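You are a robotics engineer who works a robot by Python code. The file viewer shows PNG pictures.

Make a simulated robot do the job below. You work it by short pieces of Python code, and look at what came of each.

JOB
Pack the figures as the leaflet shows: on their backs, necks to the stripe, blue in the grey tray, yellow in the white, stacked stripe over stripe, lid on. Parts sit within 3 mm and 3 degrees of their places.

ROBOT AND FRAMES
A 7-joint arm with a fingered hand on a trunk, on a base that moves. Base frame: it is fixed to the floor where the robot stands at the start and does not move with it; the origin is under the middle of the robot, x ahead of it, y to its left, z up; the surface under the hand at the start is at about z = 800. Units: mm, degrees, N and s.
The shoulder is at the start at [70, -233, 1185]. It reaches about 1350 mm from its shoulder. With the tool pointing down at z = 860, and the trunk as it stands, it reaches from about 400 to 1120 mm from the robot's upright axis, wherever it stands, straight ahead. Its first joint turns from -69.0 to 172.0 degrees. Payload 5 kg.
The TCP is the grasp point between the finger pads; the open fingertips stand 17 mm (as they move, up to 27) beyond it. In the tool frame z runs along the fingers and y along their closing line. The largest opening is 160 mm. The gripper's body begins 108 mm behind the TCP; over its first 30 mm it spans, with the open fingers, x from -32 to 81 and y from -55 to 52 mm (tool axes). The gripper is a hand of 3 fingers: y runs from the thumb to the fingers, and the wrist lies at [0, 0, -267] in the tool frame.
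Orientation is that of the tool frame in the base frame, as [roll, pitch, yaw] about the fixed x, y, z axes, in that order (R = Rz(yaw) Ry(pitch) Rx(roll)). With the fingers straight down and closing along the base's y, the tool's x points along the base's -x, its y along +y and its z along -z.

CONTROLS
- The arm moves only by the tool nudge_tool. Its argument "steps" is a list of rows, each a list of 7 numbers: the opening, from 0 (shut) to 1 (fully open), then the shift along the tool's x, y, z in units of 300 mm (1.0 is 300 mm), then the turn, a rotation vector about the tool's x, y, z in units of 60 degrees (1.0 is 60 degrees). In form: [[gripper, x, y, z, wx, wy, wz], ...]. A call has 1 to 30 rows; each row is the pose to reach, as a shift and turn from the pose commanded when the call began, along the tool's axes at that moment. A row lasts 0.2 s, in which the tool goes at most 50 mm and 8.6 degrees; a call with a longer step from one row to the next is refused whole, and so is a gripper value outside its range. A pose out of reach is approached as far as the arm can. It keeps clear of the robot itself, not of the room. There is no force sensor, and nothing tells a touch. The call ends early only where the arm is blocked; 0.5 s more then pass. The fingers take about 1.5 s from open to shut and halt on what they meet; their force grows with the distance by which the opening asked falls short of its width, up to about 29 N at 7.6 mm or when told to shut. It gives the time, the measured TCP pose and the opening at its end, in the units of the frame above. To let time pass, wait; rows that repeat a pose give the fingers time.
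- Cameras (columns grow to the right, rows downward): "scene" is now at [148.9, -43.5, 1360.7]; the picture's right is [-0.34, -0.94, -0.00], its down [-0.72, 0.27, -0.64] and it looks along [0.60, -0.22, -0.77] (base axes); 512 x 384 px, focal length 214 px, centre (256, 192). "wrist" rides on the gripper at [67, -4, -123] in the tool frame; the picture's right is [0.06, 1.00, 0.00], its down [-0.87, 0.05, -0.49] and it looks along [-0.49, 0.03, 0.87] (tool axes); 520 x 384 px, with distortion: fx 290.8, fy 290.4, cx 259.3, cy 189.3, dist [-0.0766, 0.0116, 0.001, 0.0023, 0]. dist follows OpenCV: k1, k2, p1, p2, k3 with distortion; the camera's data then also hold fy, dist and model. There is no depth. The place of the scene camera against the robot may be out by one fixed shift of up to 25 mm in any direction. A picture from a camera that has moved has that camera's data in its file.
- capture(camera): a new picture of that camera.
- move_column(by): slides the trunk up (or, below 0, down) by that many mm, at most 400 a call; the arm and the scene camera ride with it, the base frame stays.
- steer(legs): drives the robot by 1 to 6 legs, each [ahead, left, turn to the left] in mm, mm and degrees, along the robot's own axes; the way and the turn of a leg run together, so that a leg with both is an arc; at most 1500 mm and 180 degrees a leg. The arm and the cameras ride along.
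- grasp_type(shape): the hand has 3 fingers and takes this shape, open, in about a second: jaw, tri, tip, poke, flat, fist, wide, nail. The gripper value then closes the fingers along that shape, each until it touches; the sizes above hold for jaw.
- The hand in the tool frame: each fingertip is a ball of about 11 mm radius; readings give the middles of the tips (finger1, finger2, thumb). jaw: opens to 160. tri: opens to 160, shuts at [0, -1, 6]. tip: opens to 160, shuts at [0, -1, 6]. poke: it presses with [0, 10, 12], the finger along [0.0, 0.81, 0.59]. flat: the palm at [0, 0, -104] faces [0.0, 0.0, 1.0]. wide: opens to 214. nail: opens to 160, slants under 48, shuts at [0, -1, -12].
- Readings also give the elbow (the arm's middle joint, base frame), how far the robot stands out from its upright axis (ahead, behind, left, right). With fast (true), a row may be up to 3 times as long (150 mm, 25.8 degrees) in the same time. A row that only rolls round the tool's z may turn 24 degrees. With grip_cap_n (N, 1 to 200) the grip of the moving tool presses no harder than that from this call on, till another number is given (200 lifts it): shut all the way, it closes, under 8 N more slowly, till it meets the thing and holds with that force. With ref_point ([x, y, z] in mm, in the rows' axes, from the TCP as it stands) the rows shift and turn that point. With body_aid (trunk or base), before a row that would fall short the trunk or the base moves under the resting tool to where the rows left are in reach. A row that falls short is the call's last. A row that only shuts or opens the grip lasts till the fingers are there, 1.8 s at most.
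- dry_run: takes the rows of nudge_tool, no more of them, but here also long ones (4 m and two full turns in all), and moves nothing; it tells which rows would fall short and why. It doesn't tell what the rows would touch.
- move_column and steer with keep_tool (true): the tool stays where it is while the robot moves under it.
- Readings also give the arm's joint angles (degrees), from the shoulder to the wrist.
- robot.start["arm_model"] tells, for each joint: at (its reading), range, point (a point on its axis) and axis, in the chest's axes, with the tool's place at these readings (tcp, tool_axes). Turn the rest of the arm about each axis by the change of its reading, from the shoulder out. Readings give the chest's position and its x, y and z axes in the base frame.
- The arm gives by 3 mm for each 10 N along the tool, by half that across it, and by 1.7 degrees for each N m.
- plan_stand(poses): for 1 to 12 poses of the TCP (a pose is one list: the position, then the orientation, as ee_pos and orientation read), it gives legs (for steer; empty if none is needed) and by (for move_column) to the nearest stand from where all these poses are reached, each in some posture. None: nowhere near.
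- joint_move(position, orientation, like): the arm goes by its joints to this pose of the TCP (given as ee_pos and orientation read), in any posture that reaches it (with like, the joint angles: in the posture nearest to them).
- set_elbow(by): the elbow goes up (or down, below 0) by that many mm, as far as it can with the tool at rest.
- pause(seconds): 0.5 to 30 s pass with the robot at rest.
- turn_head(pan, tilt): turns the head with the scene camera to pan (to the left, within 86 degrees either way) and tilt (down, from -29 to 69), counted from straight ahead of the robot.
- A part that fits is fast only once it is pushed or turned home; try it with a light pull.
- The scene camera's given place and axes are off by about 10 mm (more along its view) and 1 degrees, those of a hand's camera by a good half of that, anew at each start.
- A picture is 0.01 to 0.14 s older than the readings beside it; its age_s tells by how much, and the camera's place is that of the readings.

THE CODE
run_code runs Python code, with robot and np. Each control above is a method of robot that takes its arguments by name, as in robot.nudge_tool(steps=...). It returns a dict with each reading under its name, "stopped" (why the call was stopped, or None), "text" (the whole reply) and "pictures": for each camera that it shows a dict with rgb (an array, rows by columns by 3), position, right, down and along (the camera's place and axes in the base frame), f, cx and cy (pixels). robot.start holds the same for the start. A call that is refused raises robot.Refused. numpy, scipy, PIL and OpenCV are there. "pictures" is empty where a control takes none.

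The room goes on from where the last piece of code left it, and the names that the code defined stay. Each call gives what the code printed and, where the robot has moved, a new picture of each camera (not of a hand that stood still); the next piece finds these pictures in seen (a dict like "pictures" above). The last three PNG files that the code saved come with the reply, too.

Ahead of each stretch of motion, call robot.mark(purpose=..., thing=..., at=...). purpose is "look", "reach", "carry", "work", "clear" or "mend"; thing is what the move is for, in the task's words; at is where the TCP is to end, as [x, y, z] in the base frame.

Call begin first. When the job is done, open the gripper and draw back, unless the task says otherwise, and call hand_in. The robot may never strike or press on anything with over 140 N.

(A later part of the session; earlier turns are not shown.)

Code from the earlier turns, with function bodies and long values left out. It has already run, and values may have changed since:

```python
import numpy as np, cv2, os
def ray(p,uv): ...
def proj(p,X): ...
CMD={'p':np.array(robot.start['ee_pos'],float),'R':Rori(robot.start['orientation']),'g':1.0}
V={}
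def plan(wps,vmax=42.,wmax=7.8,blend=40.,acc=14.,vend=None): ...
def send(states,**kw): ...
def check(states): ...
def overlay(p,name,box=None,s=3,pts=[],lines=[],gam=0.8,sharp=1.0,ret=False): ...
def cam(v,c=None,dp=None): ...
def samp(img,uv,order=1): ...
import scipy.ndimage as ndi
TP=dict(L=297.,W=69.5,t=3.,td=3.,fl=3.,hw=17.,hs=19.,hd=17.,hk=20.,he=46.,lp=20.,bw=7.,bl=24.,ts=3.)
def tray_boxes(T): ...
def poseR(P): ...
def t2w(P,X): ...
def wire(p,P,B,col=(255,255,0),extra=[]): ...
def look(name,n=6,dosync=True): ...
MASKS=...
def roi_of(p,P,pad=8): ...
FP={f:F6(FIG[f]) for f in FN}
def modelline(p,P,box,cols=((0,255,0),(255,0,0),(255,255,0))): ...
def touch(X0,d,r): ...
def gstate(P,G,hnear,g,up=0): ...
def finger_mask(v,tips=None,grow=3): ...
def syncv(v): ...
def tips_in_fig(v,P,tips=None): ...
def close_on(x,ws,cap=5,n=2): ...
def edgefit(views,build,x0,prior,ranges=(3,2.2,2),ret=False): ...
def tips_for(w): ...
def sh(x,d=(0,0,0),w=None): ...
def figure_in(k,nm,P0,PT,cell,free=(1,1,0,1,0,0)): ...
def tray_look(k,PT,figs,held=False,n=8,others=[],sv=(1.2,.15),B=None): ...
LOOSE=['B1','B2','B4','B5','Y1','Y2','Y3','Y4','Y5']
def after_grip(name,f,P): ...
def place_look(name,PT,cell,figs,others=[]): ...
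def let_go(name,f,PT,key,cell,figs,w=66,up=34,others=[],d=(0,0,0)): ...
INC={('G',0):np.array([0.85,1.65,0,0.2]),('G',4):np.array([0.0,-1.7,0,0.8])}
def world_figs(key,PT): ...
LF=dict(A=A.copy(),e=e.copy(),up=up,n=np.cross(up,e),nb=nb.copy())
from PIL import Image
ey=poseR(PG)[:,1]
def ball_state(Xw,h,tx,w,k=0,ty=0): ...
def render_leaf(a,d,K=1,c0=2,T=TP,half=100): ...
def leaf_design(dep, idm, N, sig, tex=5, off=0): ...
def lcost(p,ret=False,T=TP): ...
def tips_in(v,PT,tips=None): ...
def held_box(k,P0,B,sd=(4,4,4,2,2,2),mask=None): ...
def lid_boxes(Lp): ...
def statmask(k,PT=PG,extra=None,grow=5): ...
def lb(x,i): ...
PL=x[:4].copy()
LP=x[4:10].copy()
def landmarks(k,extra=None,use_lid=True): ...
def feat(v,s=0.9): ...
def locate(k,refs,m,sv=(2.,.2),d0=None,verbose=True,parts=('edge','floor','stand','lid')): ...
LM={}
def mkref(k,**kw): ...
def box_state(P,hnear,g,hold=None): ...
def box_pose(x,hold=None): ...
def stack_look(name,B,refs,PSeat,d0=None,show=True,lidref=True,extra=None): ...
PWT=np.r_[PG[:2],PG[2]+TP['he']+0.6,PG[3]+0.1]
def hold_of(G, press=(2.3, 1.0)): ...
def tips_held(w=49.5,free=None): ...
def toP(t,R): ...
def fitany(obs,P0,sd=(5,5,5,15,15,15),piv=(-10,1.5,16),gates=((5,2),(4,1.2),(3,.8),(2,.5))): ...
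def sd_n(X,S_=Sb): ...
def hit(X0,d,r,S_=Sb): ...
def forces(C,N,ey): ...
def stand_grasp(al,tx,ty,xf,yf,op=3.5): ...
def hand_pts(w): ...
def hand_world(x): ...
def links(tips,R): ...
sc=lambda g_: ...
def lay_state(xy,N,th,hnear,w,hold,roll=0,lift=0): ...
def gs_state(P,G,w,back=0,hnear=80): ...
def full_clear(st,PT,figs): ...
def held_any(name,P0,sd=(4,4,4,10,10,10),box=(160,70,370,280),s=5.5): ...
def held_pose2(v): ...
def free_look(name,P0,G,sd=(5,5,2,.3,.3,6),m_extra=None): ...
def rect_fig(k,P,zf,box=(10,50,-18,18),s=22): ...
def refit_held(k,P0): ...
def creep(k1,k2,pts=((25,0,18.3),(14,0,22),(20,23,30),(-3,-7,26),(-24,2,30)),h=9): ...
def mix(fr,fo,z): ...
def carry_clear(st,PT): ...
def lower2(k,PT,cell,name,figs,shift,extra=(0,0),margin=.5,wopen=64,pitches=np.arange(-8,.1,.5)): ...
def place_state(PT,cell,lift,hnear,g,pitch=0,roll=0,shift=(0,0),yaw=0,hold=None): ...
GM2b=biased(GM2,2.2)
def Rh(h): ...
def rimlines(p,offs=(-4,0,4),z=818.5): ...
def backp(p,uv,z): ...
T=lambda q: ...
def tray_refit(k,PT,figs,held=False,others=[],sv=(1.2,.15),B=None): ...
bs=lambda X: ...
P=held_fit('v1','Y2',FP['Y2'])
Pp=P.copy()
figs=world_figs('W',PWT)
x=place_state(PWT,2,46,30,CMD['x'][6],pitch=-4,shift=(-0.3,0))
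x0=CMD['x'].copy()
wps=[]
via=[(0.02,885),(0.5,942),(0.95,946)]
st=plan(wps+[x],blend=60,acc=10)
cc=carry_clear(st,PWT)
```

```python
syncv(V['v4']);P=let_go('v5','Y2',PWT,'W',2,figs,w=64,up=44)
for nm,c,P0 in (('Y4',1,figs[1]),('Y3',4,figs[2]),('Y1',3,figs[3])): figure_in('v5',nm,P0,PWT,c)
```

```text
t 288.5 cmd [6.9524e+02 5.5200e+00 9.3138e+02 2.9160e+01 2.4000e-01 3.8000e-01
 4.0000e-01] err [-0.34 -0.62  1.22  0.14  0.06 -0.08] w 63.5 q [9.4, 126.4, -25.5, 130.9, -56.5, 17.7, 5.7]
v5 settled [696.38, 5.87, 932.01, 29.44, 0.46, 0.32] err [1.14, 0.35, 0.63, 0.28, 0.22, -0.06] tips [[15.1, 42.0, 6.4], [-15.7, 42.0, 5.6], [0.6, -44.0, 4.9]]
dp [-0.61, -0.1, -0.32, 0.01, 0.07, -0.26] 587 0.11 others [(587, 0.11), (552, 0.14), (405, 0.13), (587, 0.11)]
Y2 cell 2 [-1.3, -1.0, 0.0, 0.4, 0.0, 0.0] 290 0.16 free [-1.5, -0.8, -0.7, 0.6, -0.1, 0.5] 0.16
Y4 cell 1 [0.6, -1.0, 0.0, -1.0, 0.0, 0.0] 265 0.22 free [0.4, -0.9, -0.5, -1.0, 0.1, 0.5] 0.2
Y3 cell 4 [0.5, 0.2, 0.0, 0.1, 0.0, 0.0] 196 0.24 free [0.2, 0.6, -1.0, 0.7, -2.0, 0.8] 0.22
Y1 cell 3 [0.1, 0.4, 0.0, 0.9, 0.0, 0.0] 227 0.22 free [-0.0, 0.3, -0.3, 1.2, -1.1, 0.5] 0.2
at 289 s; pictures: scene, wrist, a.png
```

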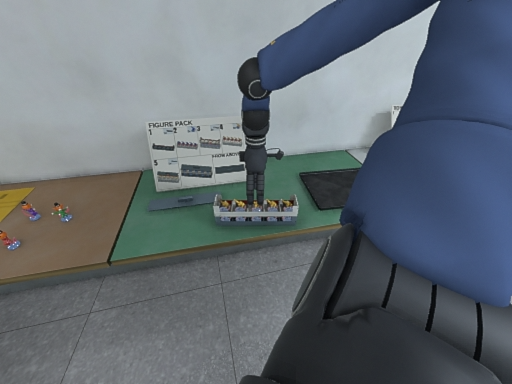

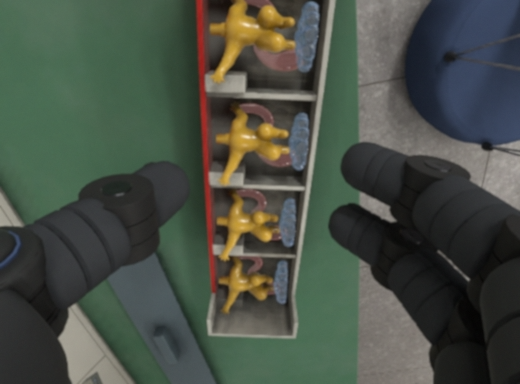

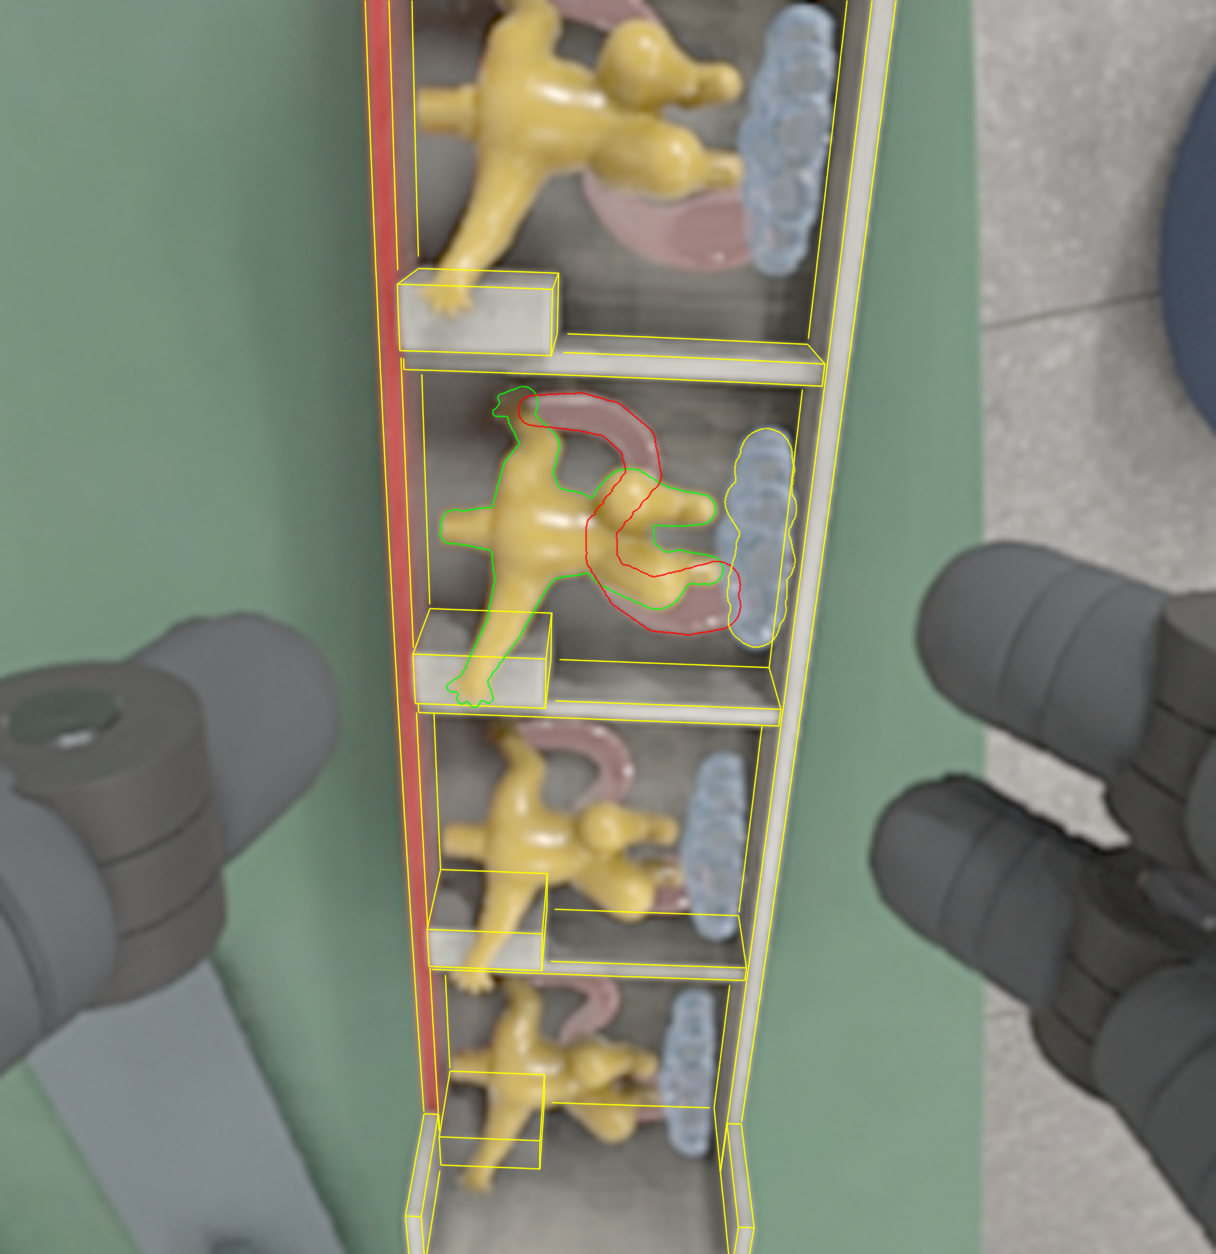

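```python
INC[('W',2)]=np.array([-1.35,-0.95,0,0.45]);INC[('W',1)]=np.array([0.6,-0.8,0,-0.9]);INC[('W',3)]=np.array([0.2,0.4,0,0.9])
print(LP,PL,list(LM.keys()))
```

```text
[291.88865226  68.29218678   3.08405208  56.81427916  13.85513026
  15.55679098] [1000.21926146   59.69332824  806.34483325  -47.42628189] ['m6', 'm4', 'm5', 'k6', 'n6']
at 289 s; pictures: none, as the robot has not moved
```

```python
figs=world_figs('W',PWT);P=figs[1]
u=np.array([0,1.,0])
for X0 in ((13.5,-22,29.3),(13.5,-22,30.5),(18,-20,30.5),(20,-20,30.8),(15,-20,31.5)):
    Xc,n=touch(np.array(X0,float),u,11.3)
    pre=ball_state(t2w(P,Xc-u*1.3),CMD['x'][3],0,64,k=2)
    print(np.round(Xc,1),np.round(n,2),full_clear([pre],PWT,[figs[0]]),full_clear([pre],PWT,[figs[1]]))
```

```text
[ 13.5 -15.6  29.3] [ 0.09 -0.66  0.75] [(2.6, 2.5)] [(2.6, 0.8)]
[ 13.5 -14.6  30.5] [ 0.15 -0.79  0.59] [(4.2, 3.8)] [(4.2, 1.0)]
[ 18.  -13.   30.5] [ 0.39 -0.71  0.59] [(4.8, 4.4)] [(4.8, 0.9)]
[ 20.  -11.4  30.8] [ 0.5  -0.62  0.61] [(3.8, 6.0)] [(3.8, 0.9)]
[ 15.  -13.4  31.5] [ 0.23 -0.73  0.65] [(5.7, 4.5)] [(5.7, 1.0)]
at 289 s; pictures: none, as the robot has not moved
```

```python
mkref('v5',extra=[(PWT,46)],use_lid=False)
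syncv(V['v5']);h=CMD['x'][3];w=64
pre=ball_state(t2w(P,np.array([13.8,-15.6,30.5])),h,CMD['x'][4],w,k=2,ty=CMD['x'][5])
a=sh(pre,(0,0,11));b=sh(pre,(0,0,30));b[:2]+=(CMD['x'][:2]-pre[:2])*.2
st=plan([b,a,pre],acc=6,blend=14,vend=3.2)
fc=full_clear(st,PWT,figs);print(fc)
robot.mark(purpose='mend',thing='yellow figure',at=[float(q) for q in pre[:3]])
r=send(st)
v=tray_look('v6',PWT,figs);P1,P6=figure_in('v6','Y4',P,PWT,1);p=cam(v)
print('tips in fig',np.round(tips_in_fig(v,P1),1).tolist(),np.round((v['tp']+v['dp'][:3]+v['tR']@tips_for(64)[2]-P1[:3])@poseR(P1),1))
Pz,_=figure_in('v6','Y5',figs[0],PWT,0)
overlay(v,'a.png',(60,0,380,330),3.8,lines=wire(p,PWT,tray_boxes(TP))+modelline(p,P1,roi_of(p,P1)),gam=0.6)
```

```text
[(43.4, 34.6), (41.6, 33.1), (38.1, 28.3), (34.2, 22.2), (31.3, 22.4), (24.8, 15.6), (17.2, 9.6), (9.8, 5.3), (5.8, 2.0), (4.3, 0.8)]
t 290.9 cmd [ 6.1732e+02 -1.1830e+01  8.8831e+02  2.9180e+01  4.3000e-01  3.8000e-01
  4.0000e-01] err [-0.32 -0.97 -0.11  0.22 -0.03  0.02] w 63.5 q [17.8, 127.8, -41.9, 135.4, -52.0, 11.8, 0.5]
v6 settled [616.67, -12.66, 887.63, 29.31, 0.36, 0.31] err [-0.65, -0.83, -0.68, 0.13, -0.06, -0.06] tips [[15.1, 42.0, 6.4], [-15.7, 42.0, 5.6], [0.6, -44.0, 4.9]]
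dp [0.42, 1.07, -0.17, -0.04, 0.04, -0.16] 521 0.23 others [(521, 0.23), (411, 0.16), (351, 0.33), (519, 0.23)]
Y4 cell 1 [0.8, -0.6, 0.0, -0.5, 0.0, 0.0] 271 0.34 free [0.7, -0.4, -0.6, -0.3, -0.5, 0.7] 0.28
tips in fig [[-72.4, -29.6, 27.6], [-71.9, 1.2, 28.3], [13.8, -16.7, 29.6]] [ 13.2 -15.9  29.6]
Y5 cell 0 [1.1, 0.8, 0.0, 2.1, 0.0, 0.0] 411 0.33 free [1.3, 0.9, -1.6, 1.9, -0.6, 0.6] 0.28
at 291 s; pictures: scene, wrist, a.png
```

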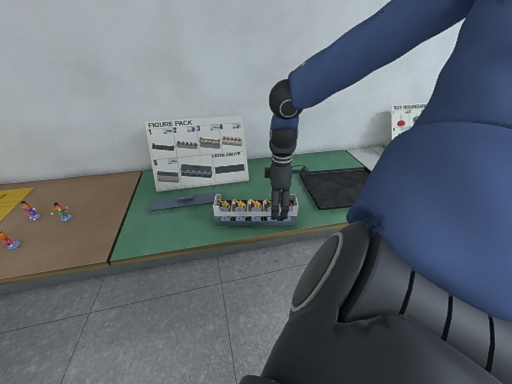

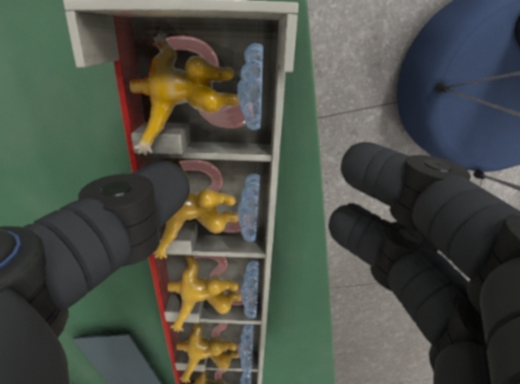

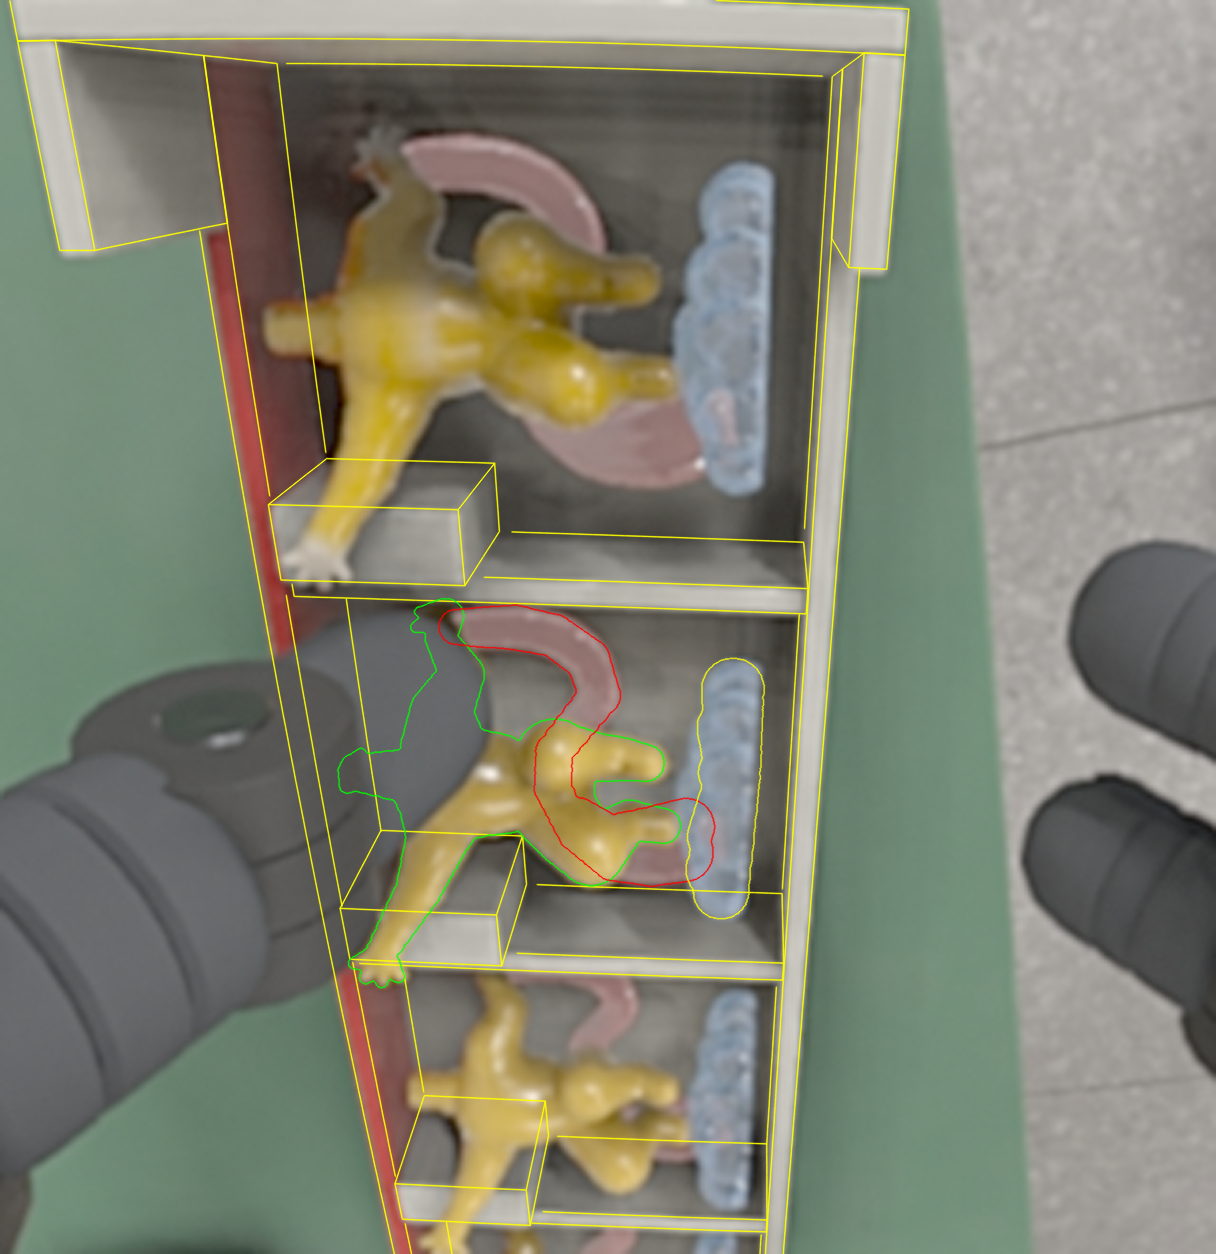

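```python
ks=[k for k in ['p0','p1','p2','p3','p5','q2','q5','q8','q10','r2','r5','r10'] if k in V]
ims=[np.asarray(V[k]['rgb'])[20:290,120:390].astype(np.uint8) for k in ks]
while len(ims)%4: ims.append(ims[0]*0)
M=np.vstack([np.hstack(ims[i:i+4]) for i in range(0,len(ims),4)]);Image.fromarray(cv2.resize(M,None,fx=1.4,fy=1.4,interpolation=cv2.INTER_CUBIC)).save('a.png');print(ks)
```

```text
['p0', 'p1', 'p2', 'p3', 'p5', 'q2', 'q5', 'q8', 'q10', 'r2', 'r5', 'r10']
at 291 s; pictures: a.png
```

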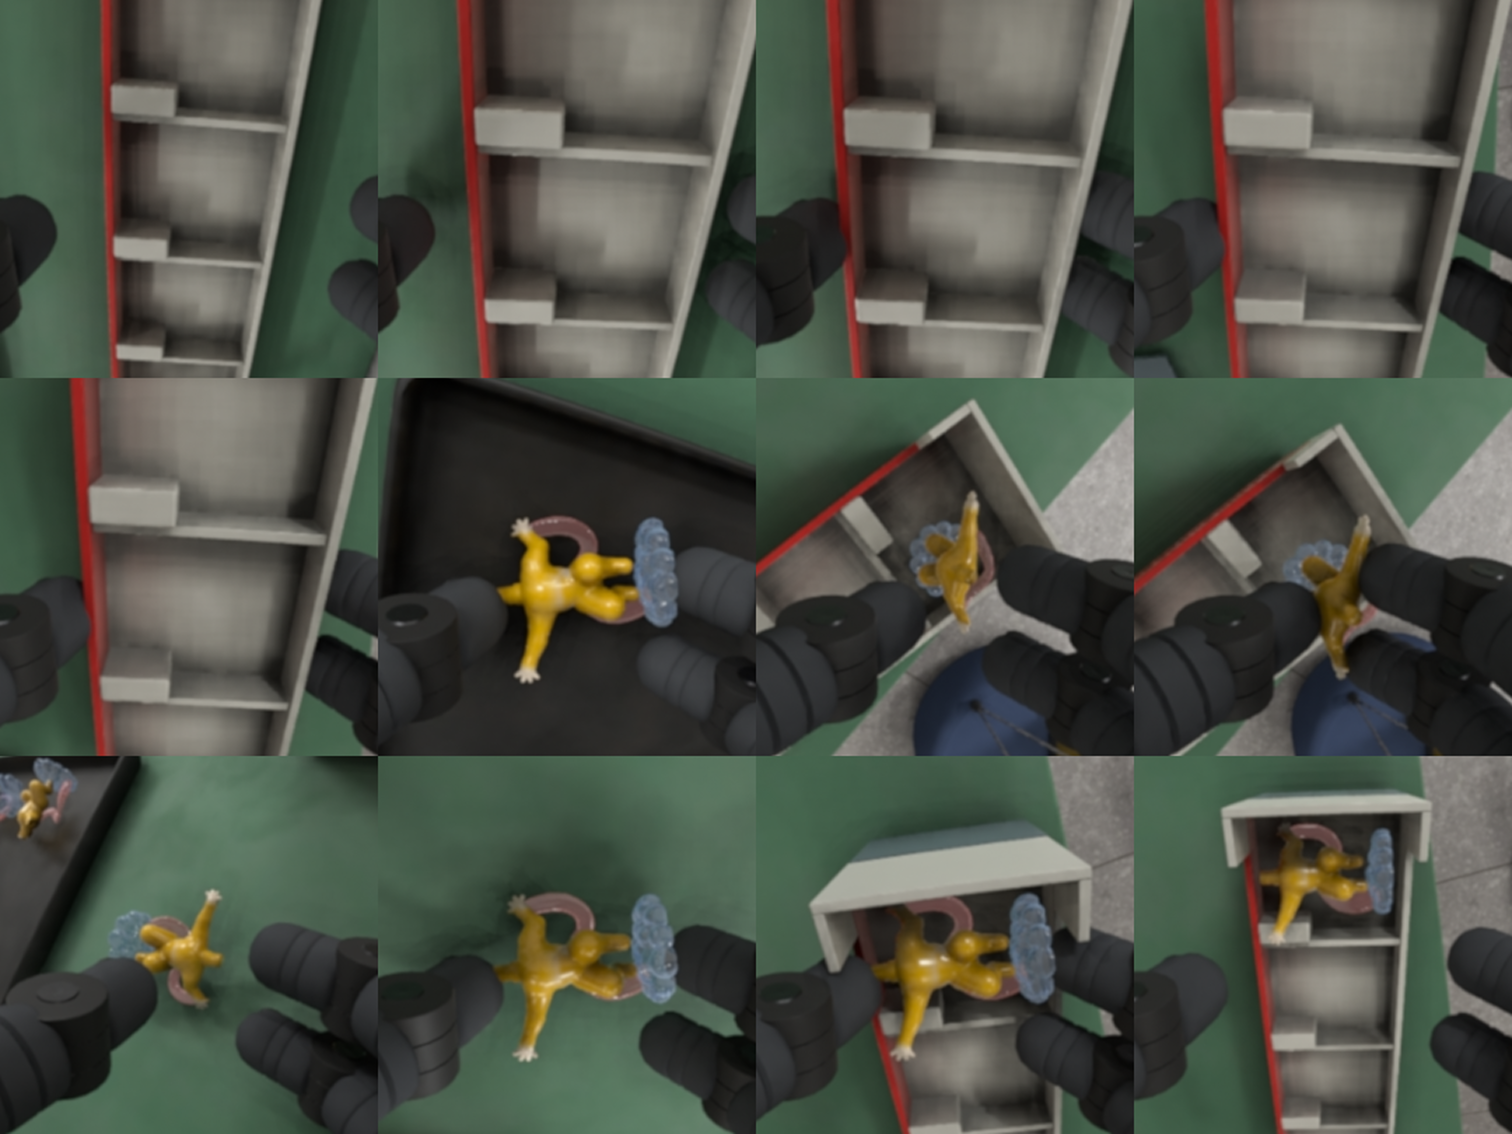

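```python
syncv(V['v6']);x0=CMD['x'].copy()
st=[sh(x0,ey*d) for d in (.7,1.5,2.2)]
robot.mark(purpose='mend',thing='yellow figure',at=[float(q) for q in st[-1][:3]])
r=send(st)
v=tray_look('v7',PWT,figs);P1,P6=figure_in('v7','Y4',P,PWT,1);p=cam(v)
print(np.round((v['tp']+v['dp'][:3]+v['tR']@tips_for(64)[2]-P1[:3])@poseR(P1),1))
```

```text
t 292.0 cmd [ 6.1898e+02 -1.0470e+01  8.8746e+02  2.9140e+01  3.7000e-01  3.7000e-01
  4.0000e-01] err [-1.18 -1.83  0.84  0.26  0.03  0.03] w 63.5 q [17.6, 127.7, -41.5, 135.4, -52.1, 11.8, 0.8]
v7 settled [618.17, -11.07, 887.65, 29.37, 0.25, 0.39] err [-0.81, -0.6, 0.19, 0.23, -0.12, 0.02] tips [[15.1, 42.0, 6.4], [-15.7, 42.0, 5.6], [0.6, -44.0, 4.9]]
dp [0.73, 0.67, -0.2, -0.01, -0.06, -0.21] 504 0.19 others [(504, 0.19), (406, 0.13), (394, 0.14), (504, 0.19)]
Y4 cell 1 [0.5, -0.3, 0.0, 0.9, 0.0, 0.0] 277 0.31 free [0.4, -0.1, -0.7, 0.9, -0.7, 0.5] 0.26
[ 13.  -14.4  29.5]
at 292 s; pictures: scene, wrist
```

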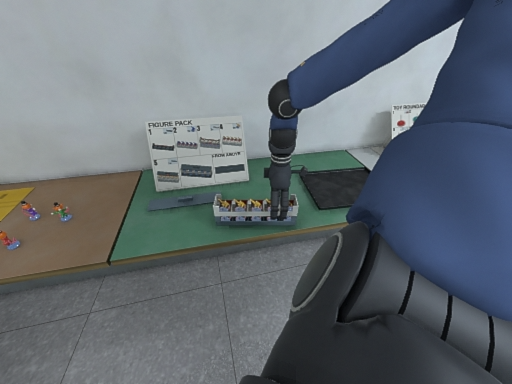

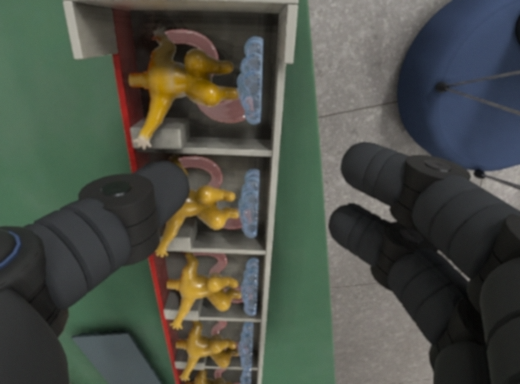

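```python
INC[('W',1)]=np.array([0.5,-0.3,0,0.9]);figs=world_figs('W',PWT)
print([np.round(tips_for(w_),1).tolist() for w_ in (14,25,40)])
syncv(V['v7']);x0=CMD['x'].copy()
x=np.r_[PWT[0],PWT[1],938,PWT[3]+90,0,0,44/160]
st0=[sh(x0,-ey*.8+[0,0,1]),sh(x0,-ey*1.5+[0,0,6]),sh(x0,-ey*1.5+[0,0,17])]
CMD['x']=st0[-1].copy();a=x0+(x-x0)*.12;a[2]=930;a[6]=x0[6]
st=st0+plan([a,x],blend=30,acc=17,vend=9);CMD['x']=x0.copy()
fc=full_clear(st,PWT,figs);print(len(st),check(st),fc)
robot.mark(purpose='reach',thing='lid',at=[1000.,60.,828.])
r=send(st)
v=tray_look('x0',PWT,figs);p=cam(v);ln=wire(p,PWT,tray_boxes(TP))
for nm,c,P0 in (('Y4',1,figs[1]),('Y2',2,figs[4]),('Y1',3,figs[3]),('Y3',4,figs[2])):
    Pq,_=figure_in('x0',nm,P0,PWT,c);ln+=modelline(p,Pq,roi_of(p,Pq))
overlay(v,'a.png',(100,0,420,360),3.5,lines=ln,gam=0.6)
```

```text
[[[15.0, 17.6, 6.1], [-15.0, 17.6, 6.1], [0.0, -18.4, 4.9]], [[15.0, 23.1, 6.1], [-15.0, 23.1, 6.1], [0.0, -23.9, 4.9]], [[15.0, 30.6, 6.1], [-15.0, 30.6, 6.1], [0.0, -31.4, 4.9]]]
9 (True, 'every row is in reach') [(5.3, 0.5), (8.6, 4.2), (18.3, 11.0), (27.6, 19.3), (41.8, 32.2), (45.3, 33.1), (48.0, 35.8), (49.1, 37.2), (49.6, 36.8)]
t 294.3 cmd [6.9697e+02 3.2200e+00 9.3800e+02 3.0660e+01 0.0000e+00 0.0000e+00
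 2.8000e-01] err [ 0.33 -1.52  1.4   0.34  0.2   0.1 ] w 43.9 q [10.1, 126.8, -25.6, 130.5, -56.7, 18.8, 3.6]
x0 settled [696.69, 2.62, 940.01, 31.02, 0.17, 0.08] err [-0.28, -0.6, 2.01, 0.36, 0.17, 0.08] tips [[14.6, 31.9, 6.4], [-15.3, 32.5, 6.4], [0.5, -33.7, 5.2]]
dp [-0.24, 1.02, -1.78, -0.02, 0.08, -0.26] 535 0.13 others [(535, 0.13), (508, 0.17), (478, 0.17), (535, 0.13)]
Y4 cell 1 [0.2, -0.5, 0.0, 0.9, 0.0, 0.0] 269 0.21 free [0.0, -0.5, -0.4, 1.0, -0.2, 0.7] 0.2
Y2 cell 2 [-1.3, -0.9, 0.0, 0.5, 0.0, 0.0] 275 0.18 free [-1.5, -0.9, -0.4, 0.8, -0.5, 0.9] 0.16
Y1 cell 3 [0.1, 0.4, 0.0, 0.9, 0.0, 0.0] 219 0.21 free [0.1, 0.3, -0.1, 1.0, -0.5, 0.1] 0.2
Y3 cell 4 [0.5, 0.3, 0.0, 0.1, 0.0, 0.0] 194 0.22 free [0.3, 0.7, -0.9, 0.4, -1.5, 0.3] 0.21
at 294 s; pictures: scene, wrist, a.png
```

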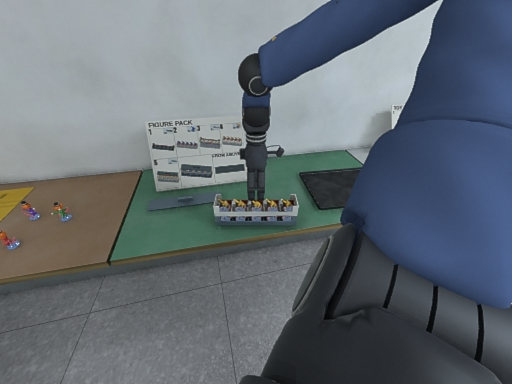

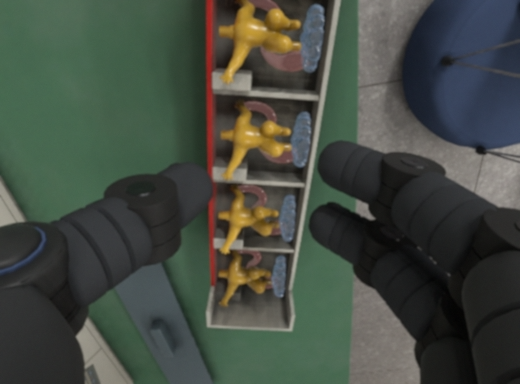

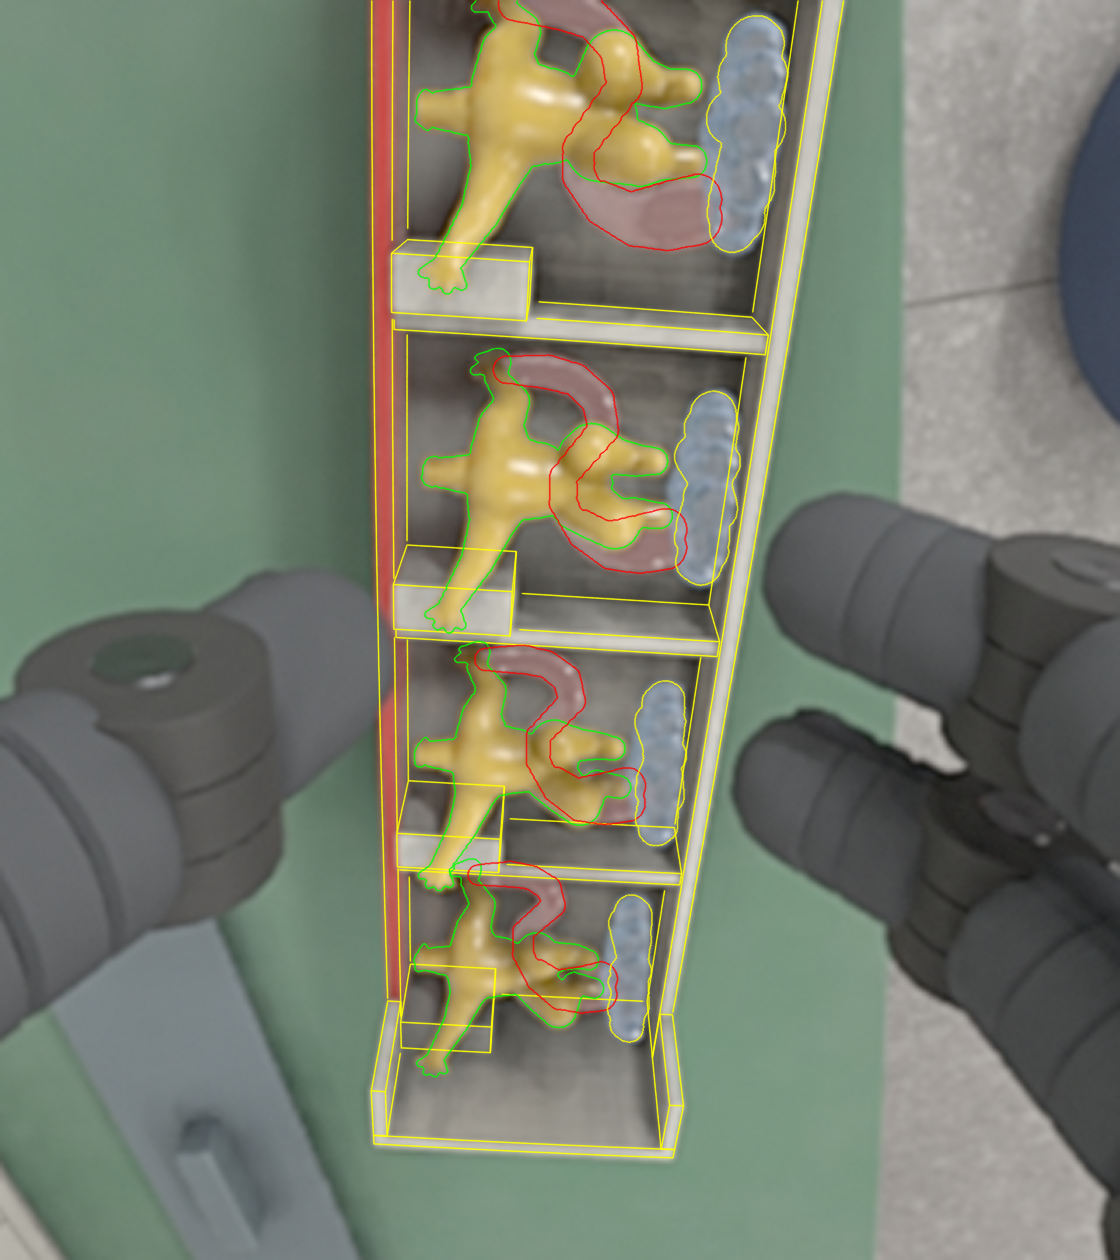

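```python
print(LF)
for k in ('v5','x0','v3','v4'):
    tray_refit(k,PWT,figs,held=k in('v3','v4'),sv=(2.5,.5)) if k in ('v5','x0') else None
def leaf_part(k):
    v=V[k];p=cam(v);m=LM[k]['mask'];I=cv2.GaussianBlur(np.asarray(v['rgb'],np.float32),(0,0),1.)
    green=(I[...,1]-(I[...,0]+I[...,2])/2>.1*I[...,1]);lid=(I[...,2]>I[...,0]+6)&~green
    yy,xx=np.mgrid[:384,:520];d=ray(p,np.c_[xx.ravel(),yy.ravel()].astype(float));o=p['position']
    hd=np.radians(42.5);t=np.array([np.cos(hd),np.sin(hd),0]);b=np.array([np.sin(hd),-np.cos(hd),0]);up=b*.5+np.array([0,0,.866]);n=np.cross(t,up);c=np.array([858,-209,801.])
    s=((c-o)@n)/(d@n);X=(o+d*s[:,None]).reshape(384,520,3);a_=(X-c)@t;h_=(X-c)@up
    k_=m&(s.reshape(384,520)>0)&(a_>-4)&(a_<400)&(h_>-5)&(h_<250)
    gm=np.hypot(*np.gradient(I.mean(2)));k_&=cv2.dilate((gm>2).astype(np.uint8),np.ones((5,5),np.uint8))>0
    LM[k]['leaf']=(X[k_],k_);return k_
ims=[]
for k in ('v5','x0'):
    mkref(k,extra=[(PWT,46)],use_lid=False);k_=leaf_part(k);I=np.asarray(V[k]['rgb']).copy()
    for nm,c in (('edge',(255,0,0)),('floor',(255,255,0)),('stand',(0,255,255)),('leaf',(255,0,255))): I[LM[k][nm][1]]=I[LM[k][nm][1]]*.6+np.array(c)*.4
    ims.append(I)
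Image.fromarray(np.hstack(ims).astype(np.uint8)).save('a.png')
for parts in (('edge','floor','stand'),('edge','floor','stand','leaf')):
    locate('x0',['v5'],LM['x0']['mask'],parts=parts)
print(np.round(V['x0']['dp'],2))
```

```text
{'A': array([ 857.96063517, -208.80024252,  801.        ]), 'e': array([0.73706306, 0.67582397, 0.        ]), 'up': array([ 0.33791199, -0.36853153,  0.8660254 ]), 'n': array([-0.58528073,  0.63831534,  0.5       ]), 'nb': array([ 0.67582397, -0.73706306,  0.        ])}
dp [-0.52, -0.18, -0.31, 0.08, 0.15, -0.27] 579 0.12 others [(579, 0.12), (535, 0.14), (515, 0.13), (579, 0.12)]
dp [-0.17, 1.09, -1.79, -0.07, 0.13, -0.27] 534 0.13 others [(534, 0.13), (507, 0.17), (476, 0.16), (534, 0.13)]
x0 dp [-0.07, 0.95, -1.44, -0.0, 0.17, -0.27] sd [0.1, 0.08, 0.2, 0.01, 0.01, 0.01] {'edge': (776, 0.951), 'floor': (10576, 0.981), 'stand': (15045, 0.979)}
x0 dp [-0.15, 0.97, -1.76, 0.0, 0.17, -0.28] sd [0.07, 0.06, 0.04, 0.0, 0.01, 0.0] {'edge': (776, 0.951), 'floor': (10575, 0.981), 'stand': (15045, 0.979), 'leaf': (1309, 0.987)}
[-0.17  1.09 -1.79 -0.07  0.13 -0.27]
at 294 s; pictures: a.png
```

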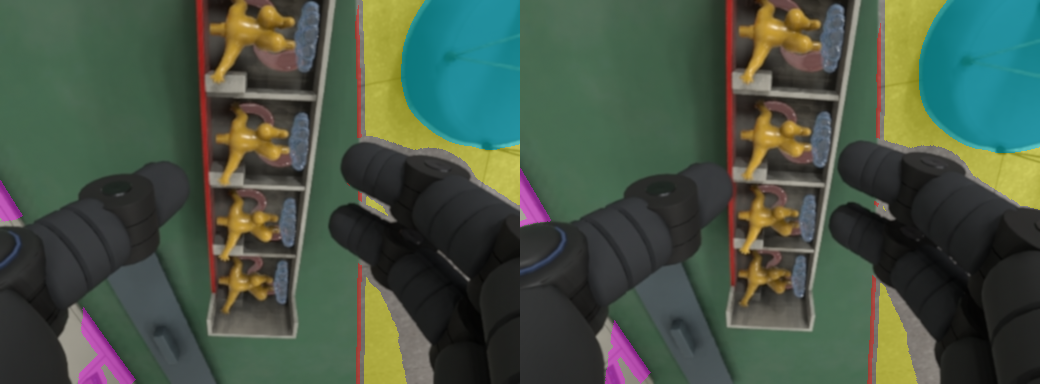

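```python
syncv(V['x0']);x0=CMD['x'].copy();BL=lid_boxes(LP)
xl=np.r_[t2w(PL if len(PL)==6 else np.r_[PL,0,0],[0.4,0,LP[2]+12.3+5.5]),PL[3]+90,0,0,40/160];x=sh(xl,(0,0,32))
wps=[]
for fr,z in [(0.45,938),(0.92,895)]:
    a=x0+(x-x0)*fr;a[2]=z;wps.append(a)
st=plan(wps+[x],blend=70,acc=11);fc=full_clear(st,PWT,figs);print(np.round(xl,1),len(st),check(st+[xl]),fc)
lc=[round(float(((hand_world(s_)[0]-LF['A'])@LF['n']-hand_world(s_)[1]).min())) for s_ in st+[xl]];print(lc)
if check(st+[xl])[0] and min(lc)>20 and min(min(c) for c in fc)>15:
    robot.mark(purpose='reach',thing='lid',at=[float(q) for q in xl[:3]])
    r=send(st)
    v=look('x1',8,dosync=False);MASKS['x1']=finger_mask(v);v['dp']=np.zeros(6);p=cam(v)
    PL6=np.r_[PL[:4],0,0]
    overlay(v,'a.png',None,2.5,lines=wire(p,PL6,BL),gam=0.6)
```

```text
[1.0005e+03 5.9400e+01 8.2720e+02 4.2600e+01 0.0000e+00 0.0000e+00
 2.0000e-01] 12 (True, 'every row is in reach') [(49.7, 35.7), (50.1, 36.3), (51.7, 36.0), (43.9, 37.3), (22.6, 34.5), (14.6, 27.0), (19.3, 36.7), (49.1, 64.2), (77.5, 91.4), (94.4, 99.0), (100.6, 99.0), (103.7, 99.0)]
[246, 238, 225, 208, 189, 168, 146, 124, 101, 83, 72, 67, 51]
at 294 s; pictures: scene, wrist
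```

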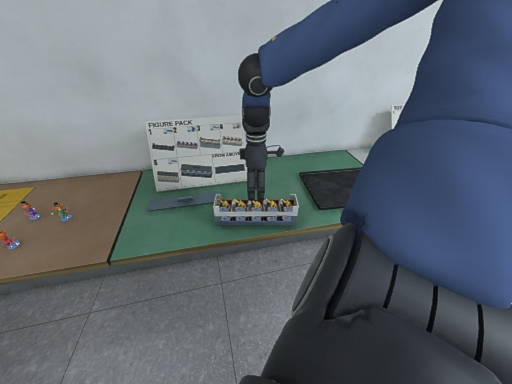

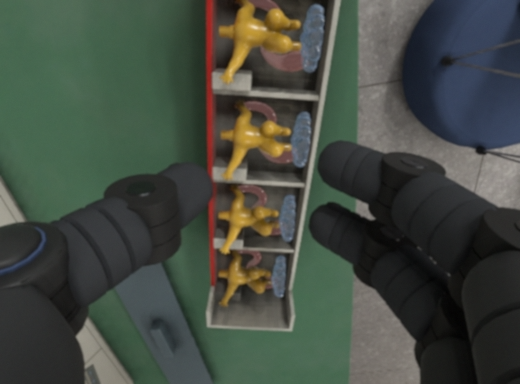

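```python
wps=[]
for fr,z in [(0.55,946),(0.94,900)]:
    a=x0+(x-x0)*fr;a[2]=z;wps.append(a)
st=plan(wps+[x],blend=60,acc=11);fc=full_clear(st,PWT,figs);print(len(st),check(st+[xl]),fc)
if check(st+[xl])[0] and min(min(c) for c in fc)>18:
    robot.mark(purpose='reach',thing='lid',at=[float(q) for q in xl[:3]])
    r=send(st)
    v=look('x1',8,dosync=False);MASKS['x1']=finger_mask(v);v['dp']=np.zeros(6);p=cam(v)
    PL6=np.r_[PL[:4],0,0]
    overlay(v,'a.png',None,2.5,lines=wire(p,PL6,BL),gam=0.6)
```

```text
12 (True, 'every row is in reach') [(50.0, 36.0), (51.2, 37.6), (54.2, 38.7), (46.3, 42.3), (30.2, 42.7), (25.8, 38.7), (30.7, 48.4), (57.5, 73.0), (84.1, 98.2), (98.2, 99.0), (101.6, 99.0), (103.7, 99.0)]
t 297.1 cmd [1.00049e+03 5.94000e+01 8.59230e+02 4.25700e+01 0.00000e+00 0.00000e+00
 2.50000e-01] err [-0.79  0.8   2.87  0.43 -0.3  -0.  ] w 40.6 q [-40.6, 135.7, 11.5, 101.3, -46.1, 25.3, 0.3]
x1 settled [1001.73, 59.75, 860.91, 43.01, -0.3, 0.02] err [1.24, 0.35, 1.68, 0.44, -0.3, 0.02] tips [[14.6, 30.9, 5.6], [-15.3, 31.5, 6.6], [-0.5, -32.3, 5.1]]
at 297 s; pictures: scene, wrist, a.png
```

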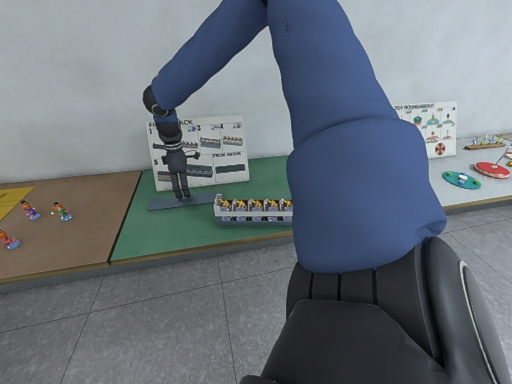

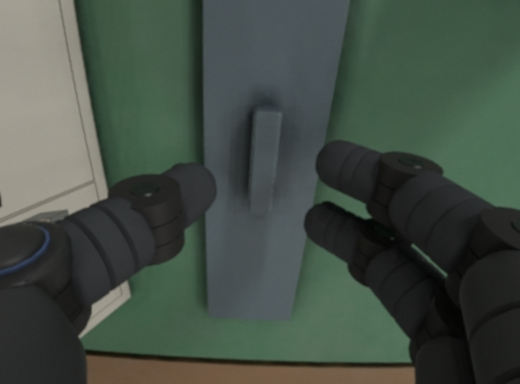

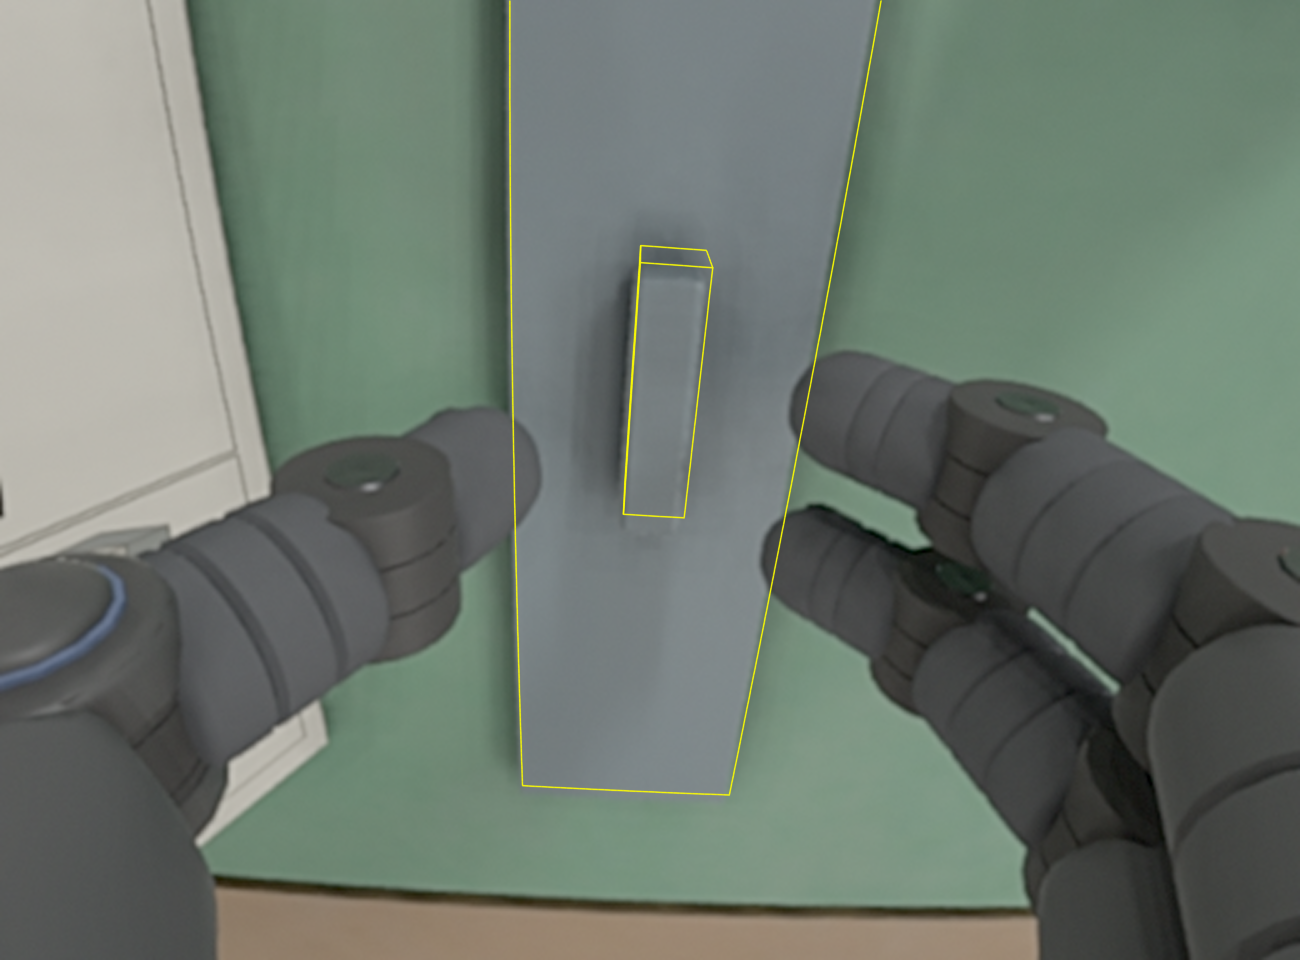

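```python
def lid_fit(k,P0,sd=(5,5,2,1,.2,.2),B=None,show=True,ranges=(6,4,3,2.2,2,2)):
    v=V[k];p=cam(v);B=B or BL
    x,s,n,e=edgefit([(v,MASKS[k])],lambda x,i:(p,x,B,[]),P0,(P0,sd),ranges=ranges)
    print('d',np.round(np.r_[(x[:3]-P0[:3])@poseR(P0),x[3:]-P0[3:]],2).tolist(),'sd',np.round(s,2).tolist(),n,e)
    if show: overlay(v,'a.png',(170,0,380,340),3.8,lines=wire(p,x,B),gam=0.55)
    return x
P0=PL6.copy();P0[:3]+=poseR(P0)@[0.7,3,0]
PL1=lid_fit('x1',P0)
overlay(v,'b.png',(170,0,380,340),3.8,gam=0.55)
```

```text
d [0.07, 2.16, -1.12, -0.03, 0.08, -0.0] sd [0.34, 0.32, 0.22, 0.04, 0.12, 0.19] 231 0.08
at 297 s; pictures: a.png, b.png
```

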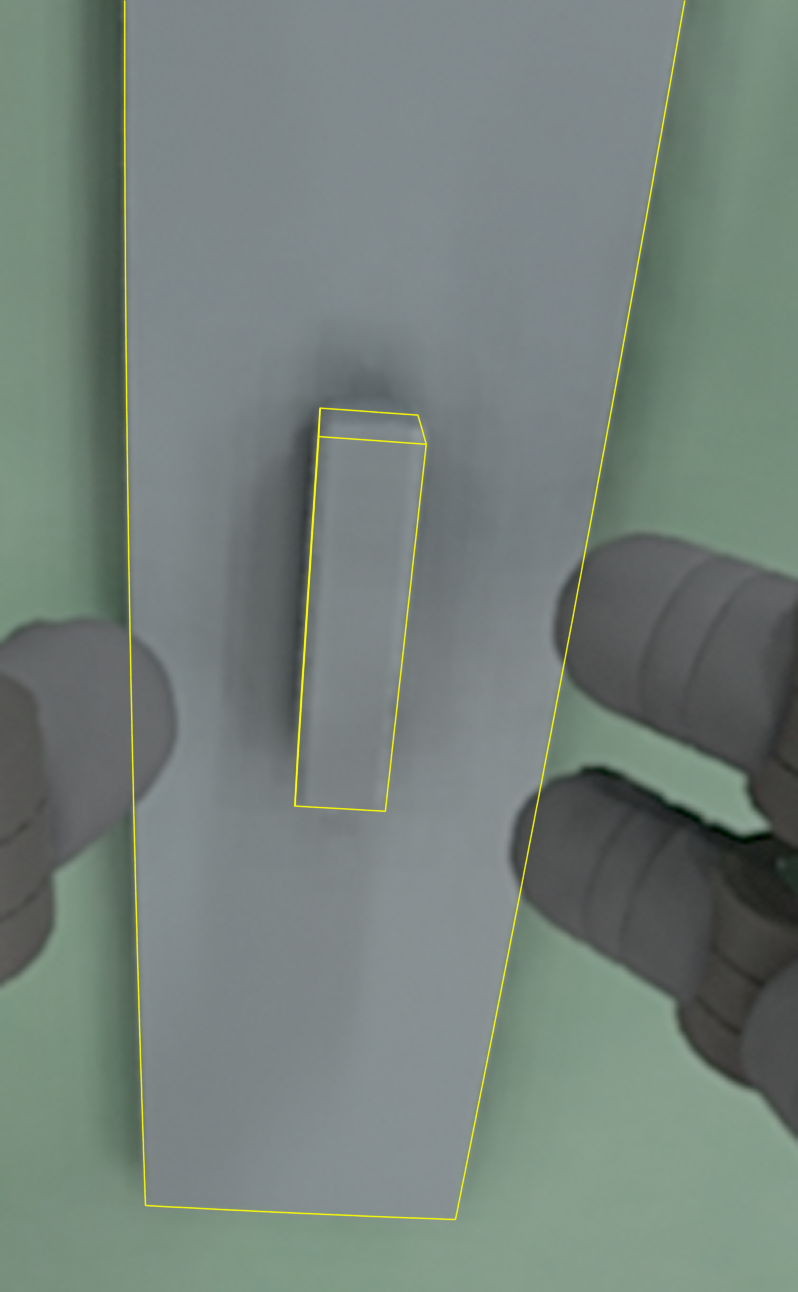

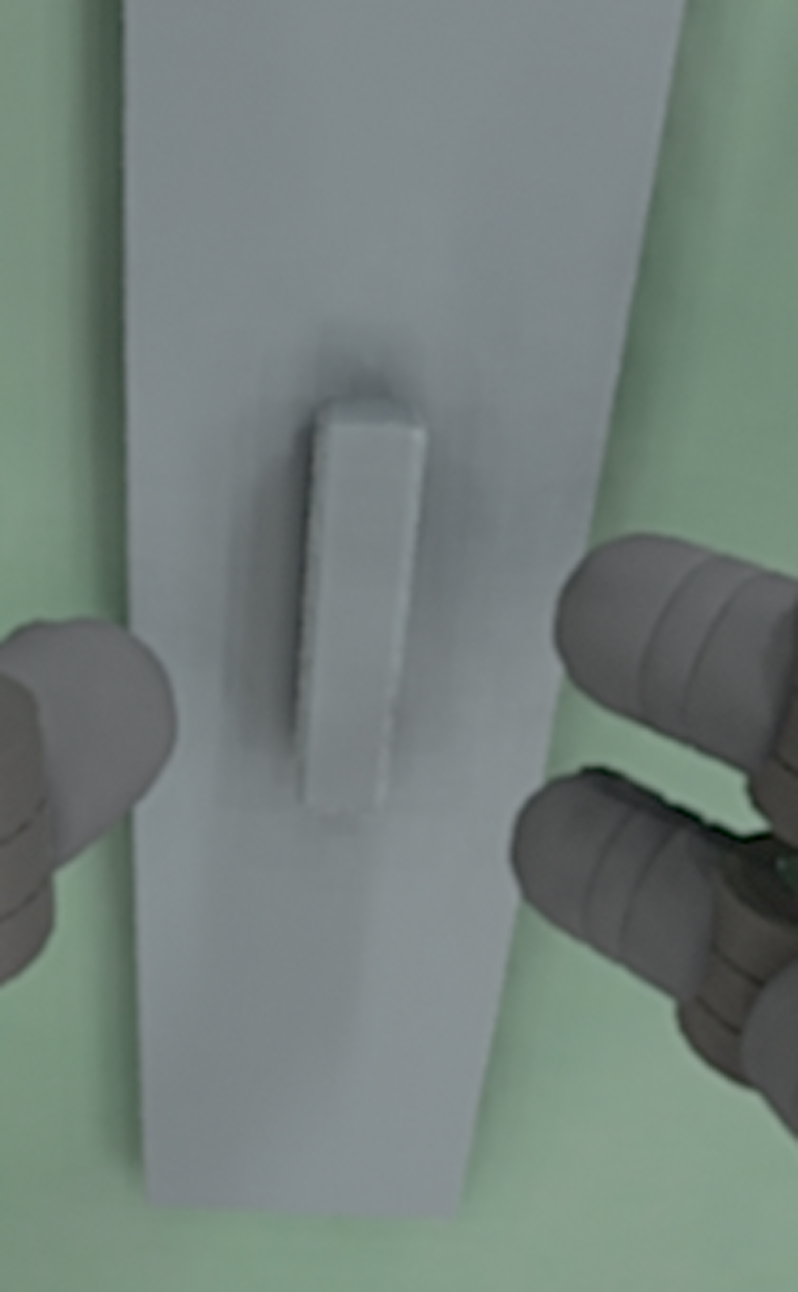

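```python
hm=np.ones((384,520),bool)
def handle_mask(p,P):
    X=np.array([[sx*10,sy*34,z] for sx in(-1,1) for sy in(-1,1) for z in (3,20)]);h_=cv2.convexHull(np.round(proj(p,t2w(P,X))).astype(np.int32));t=np.zeros((384,520),np.uint8);cv2.fillConvexPoly(t,h_,1);return t==0
PL2=lid_fit('x1',PL1,B=BL[:1],show=False,ranges=(3,2.2,2,2))
print(np.round(PL2,2))
# profile along the handle's middle, at its top height
I=np.asarray(v['rgb'],np.float32).mean(2)
for z in (3.1,18.6):
    ys=np.arange(-40,40,.25);prof=np.mean([samp(I[...,None],proj(p,t2w(PL2,np.c_[np.full(len(ys),xo),ys,np.full(len(ys),z)])))[:,0] for xo in (-3,-1.5,0,1.5,3)],0)
    g=np.gradient(ndi.gaussian_filter1d(prof,2));pk=[i for i in range(1,len(g)-1) if abs(g[i])>abs(g[i-1]) and abs(g[i])>=abs(g[i+1]) and abs(g[i])>.2];print(z,[(ys[i],round(float(g[i]),2)) for i in pk])
```

```text
d [-0.0, 0.32, -0.07, -0.0, -0.02, -0.0] sd [0.51, 0.47, 0.23, 0.04, 0.14, 0.2] 214 0.06
[ 1.00478e+03  6.28500e+01  8.05150e+02 -4.74500e+01  6.00000e-02
 -1.00000e-02]
3.1 [(np.float64(-34.5), -1.11), (np.float64(-27.25), 2.29), (np.float64(-24.75), -0.2), (np.float64(-19.25), -0.21), (np.float64(-2.0), 0.21), (np.float64(21.75), -0.24), (np.float64(39.0), -0.39)]
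18.6 [(np.float64(-37.5), -1.21), (np.float64(-31.0), 2.45), (np.float64(-28.75), -0.22), (np.float64(-23.75), -0.25), (np.float64(-8.25), 0.23), (np.float64(13.25), -0.22), (np.float64(29.0), -0.41), (np.float64(33.0), 0.47)]
at 297 s; pictures: none, as the robot has not moved
```

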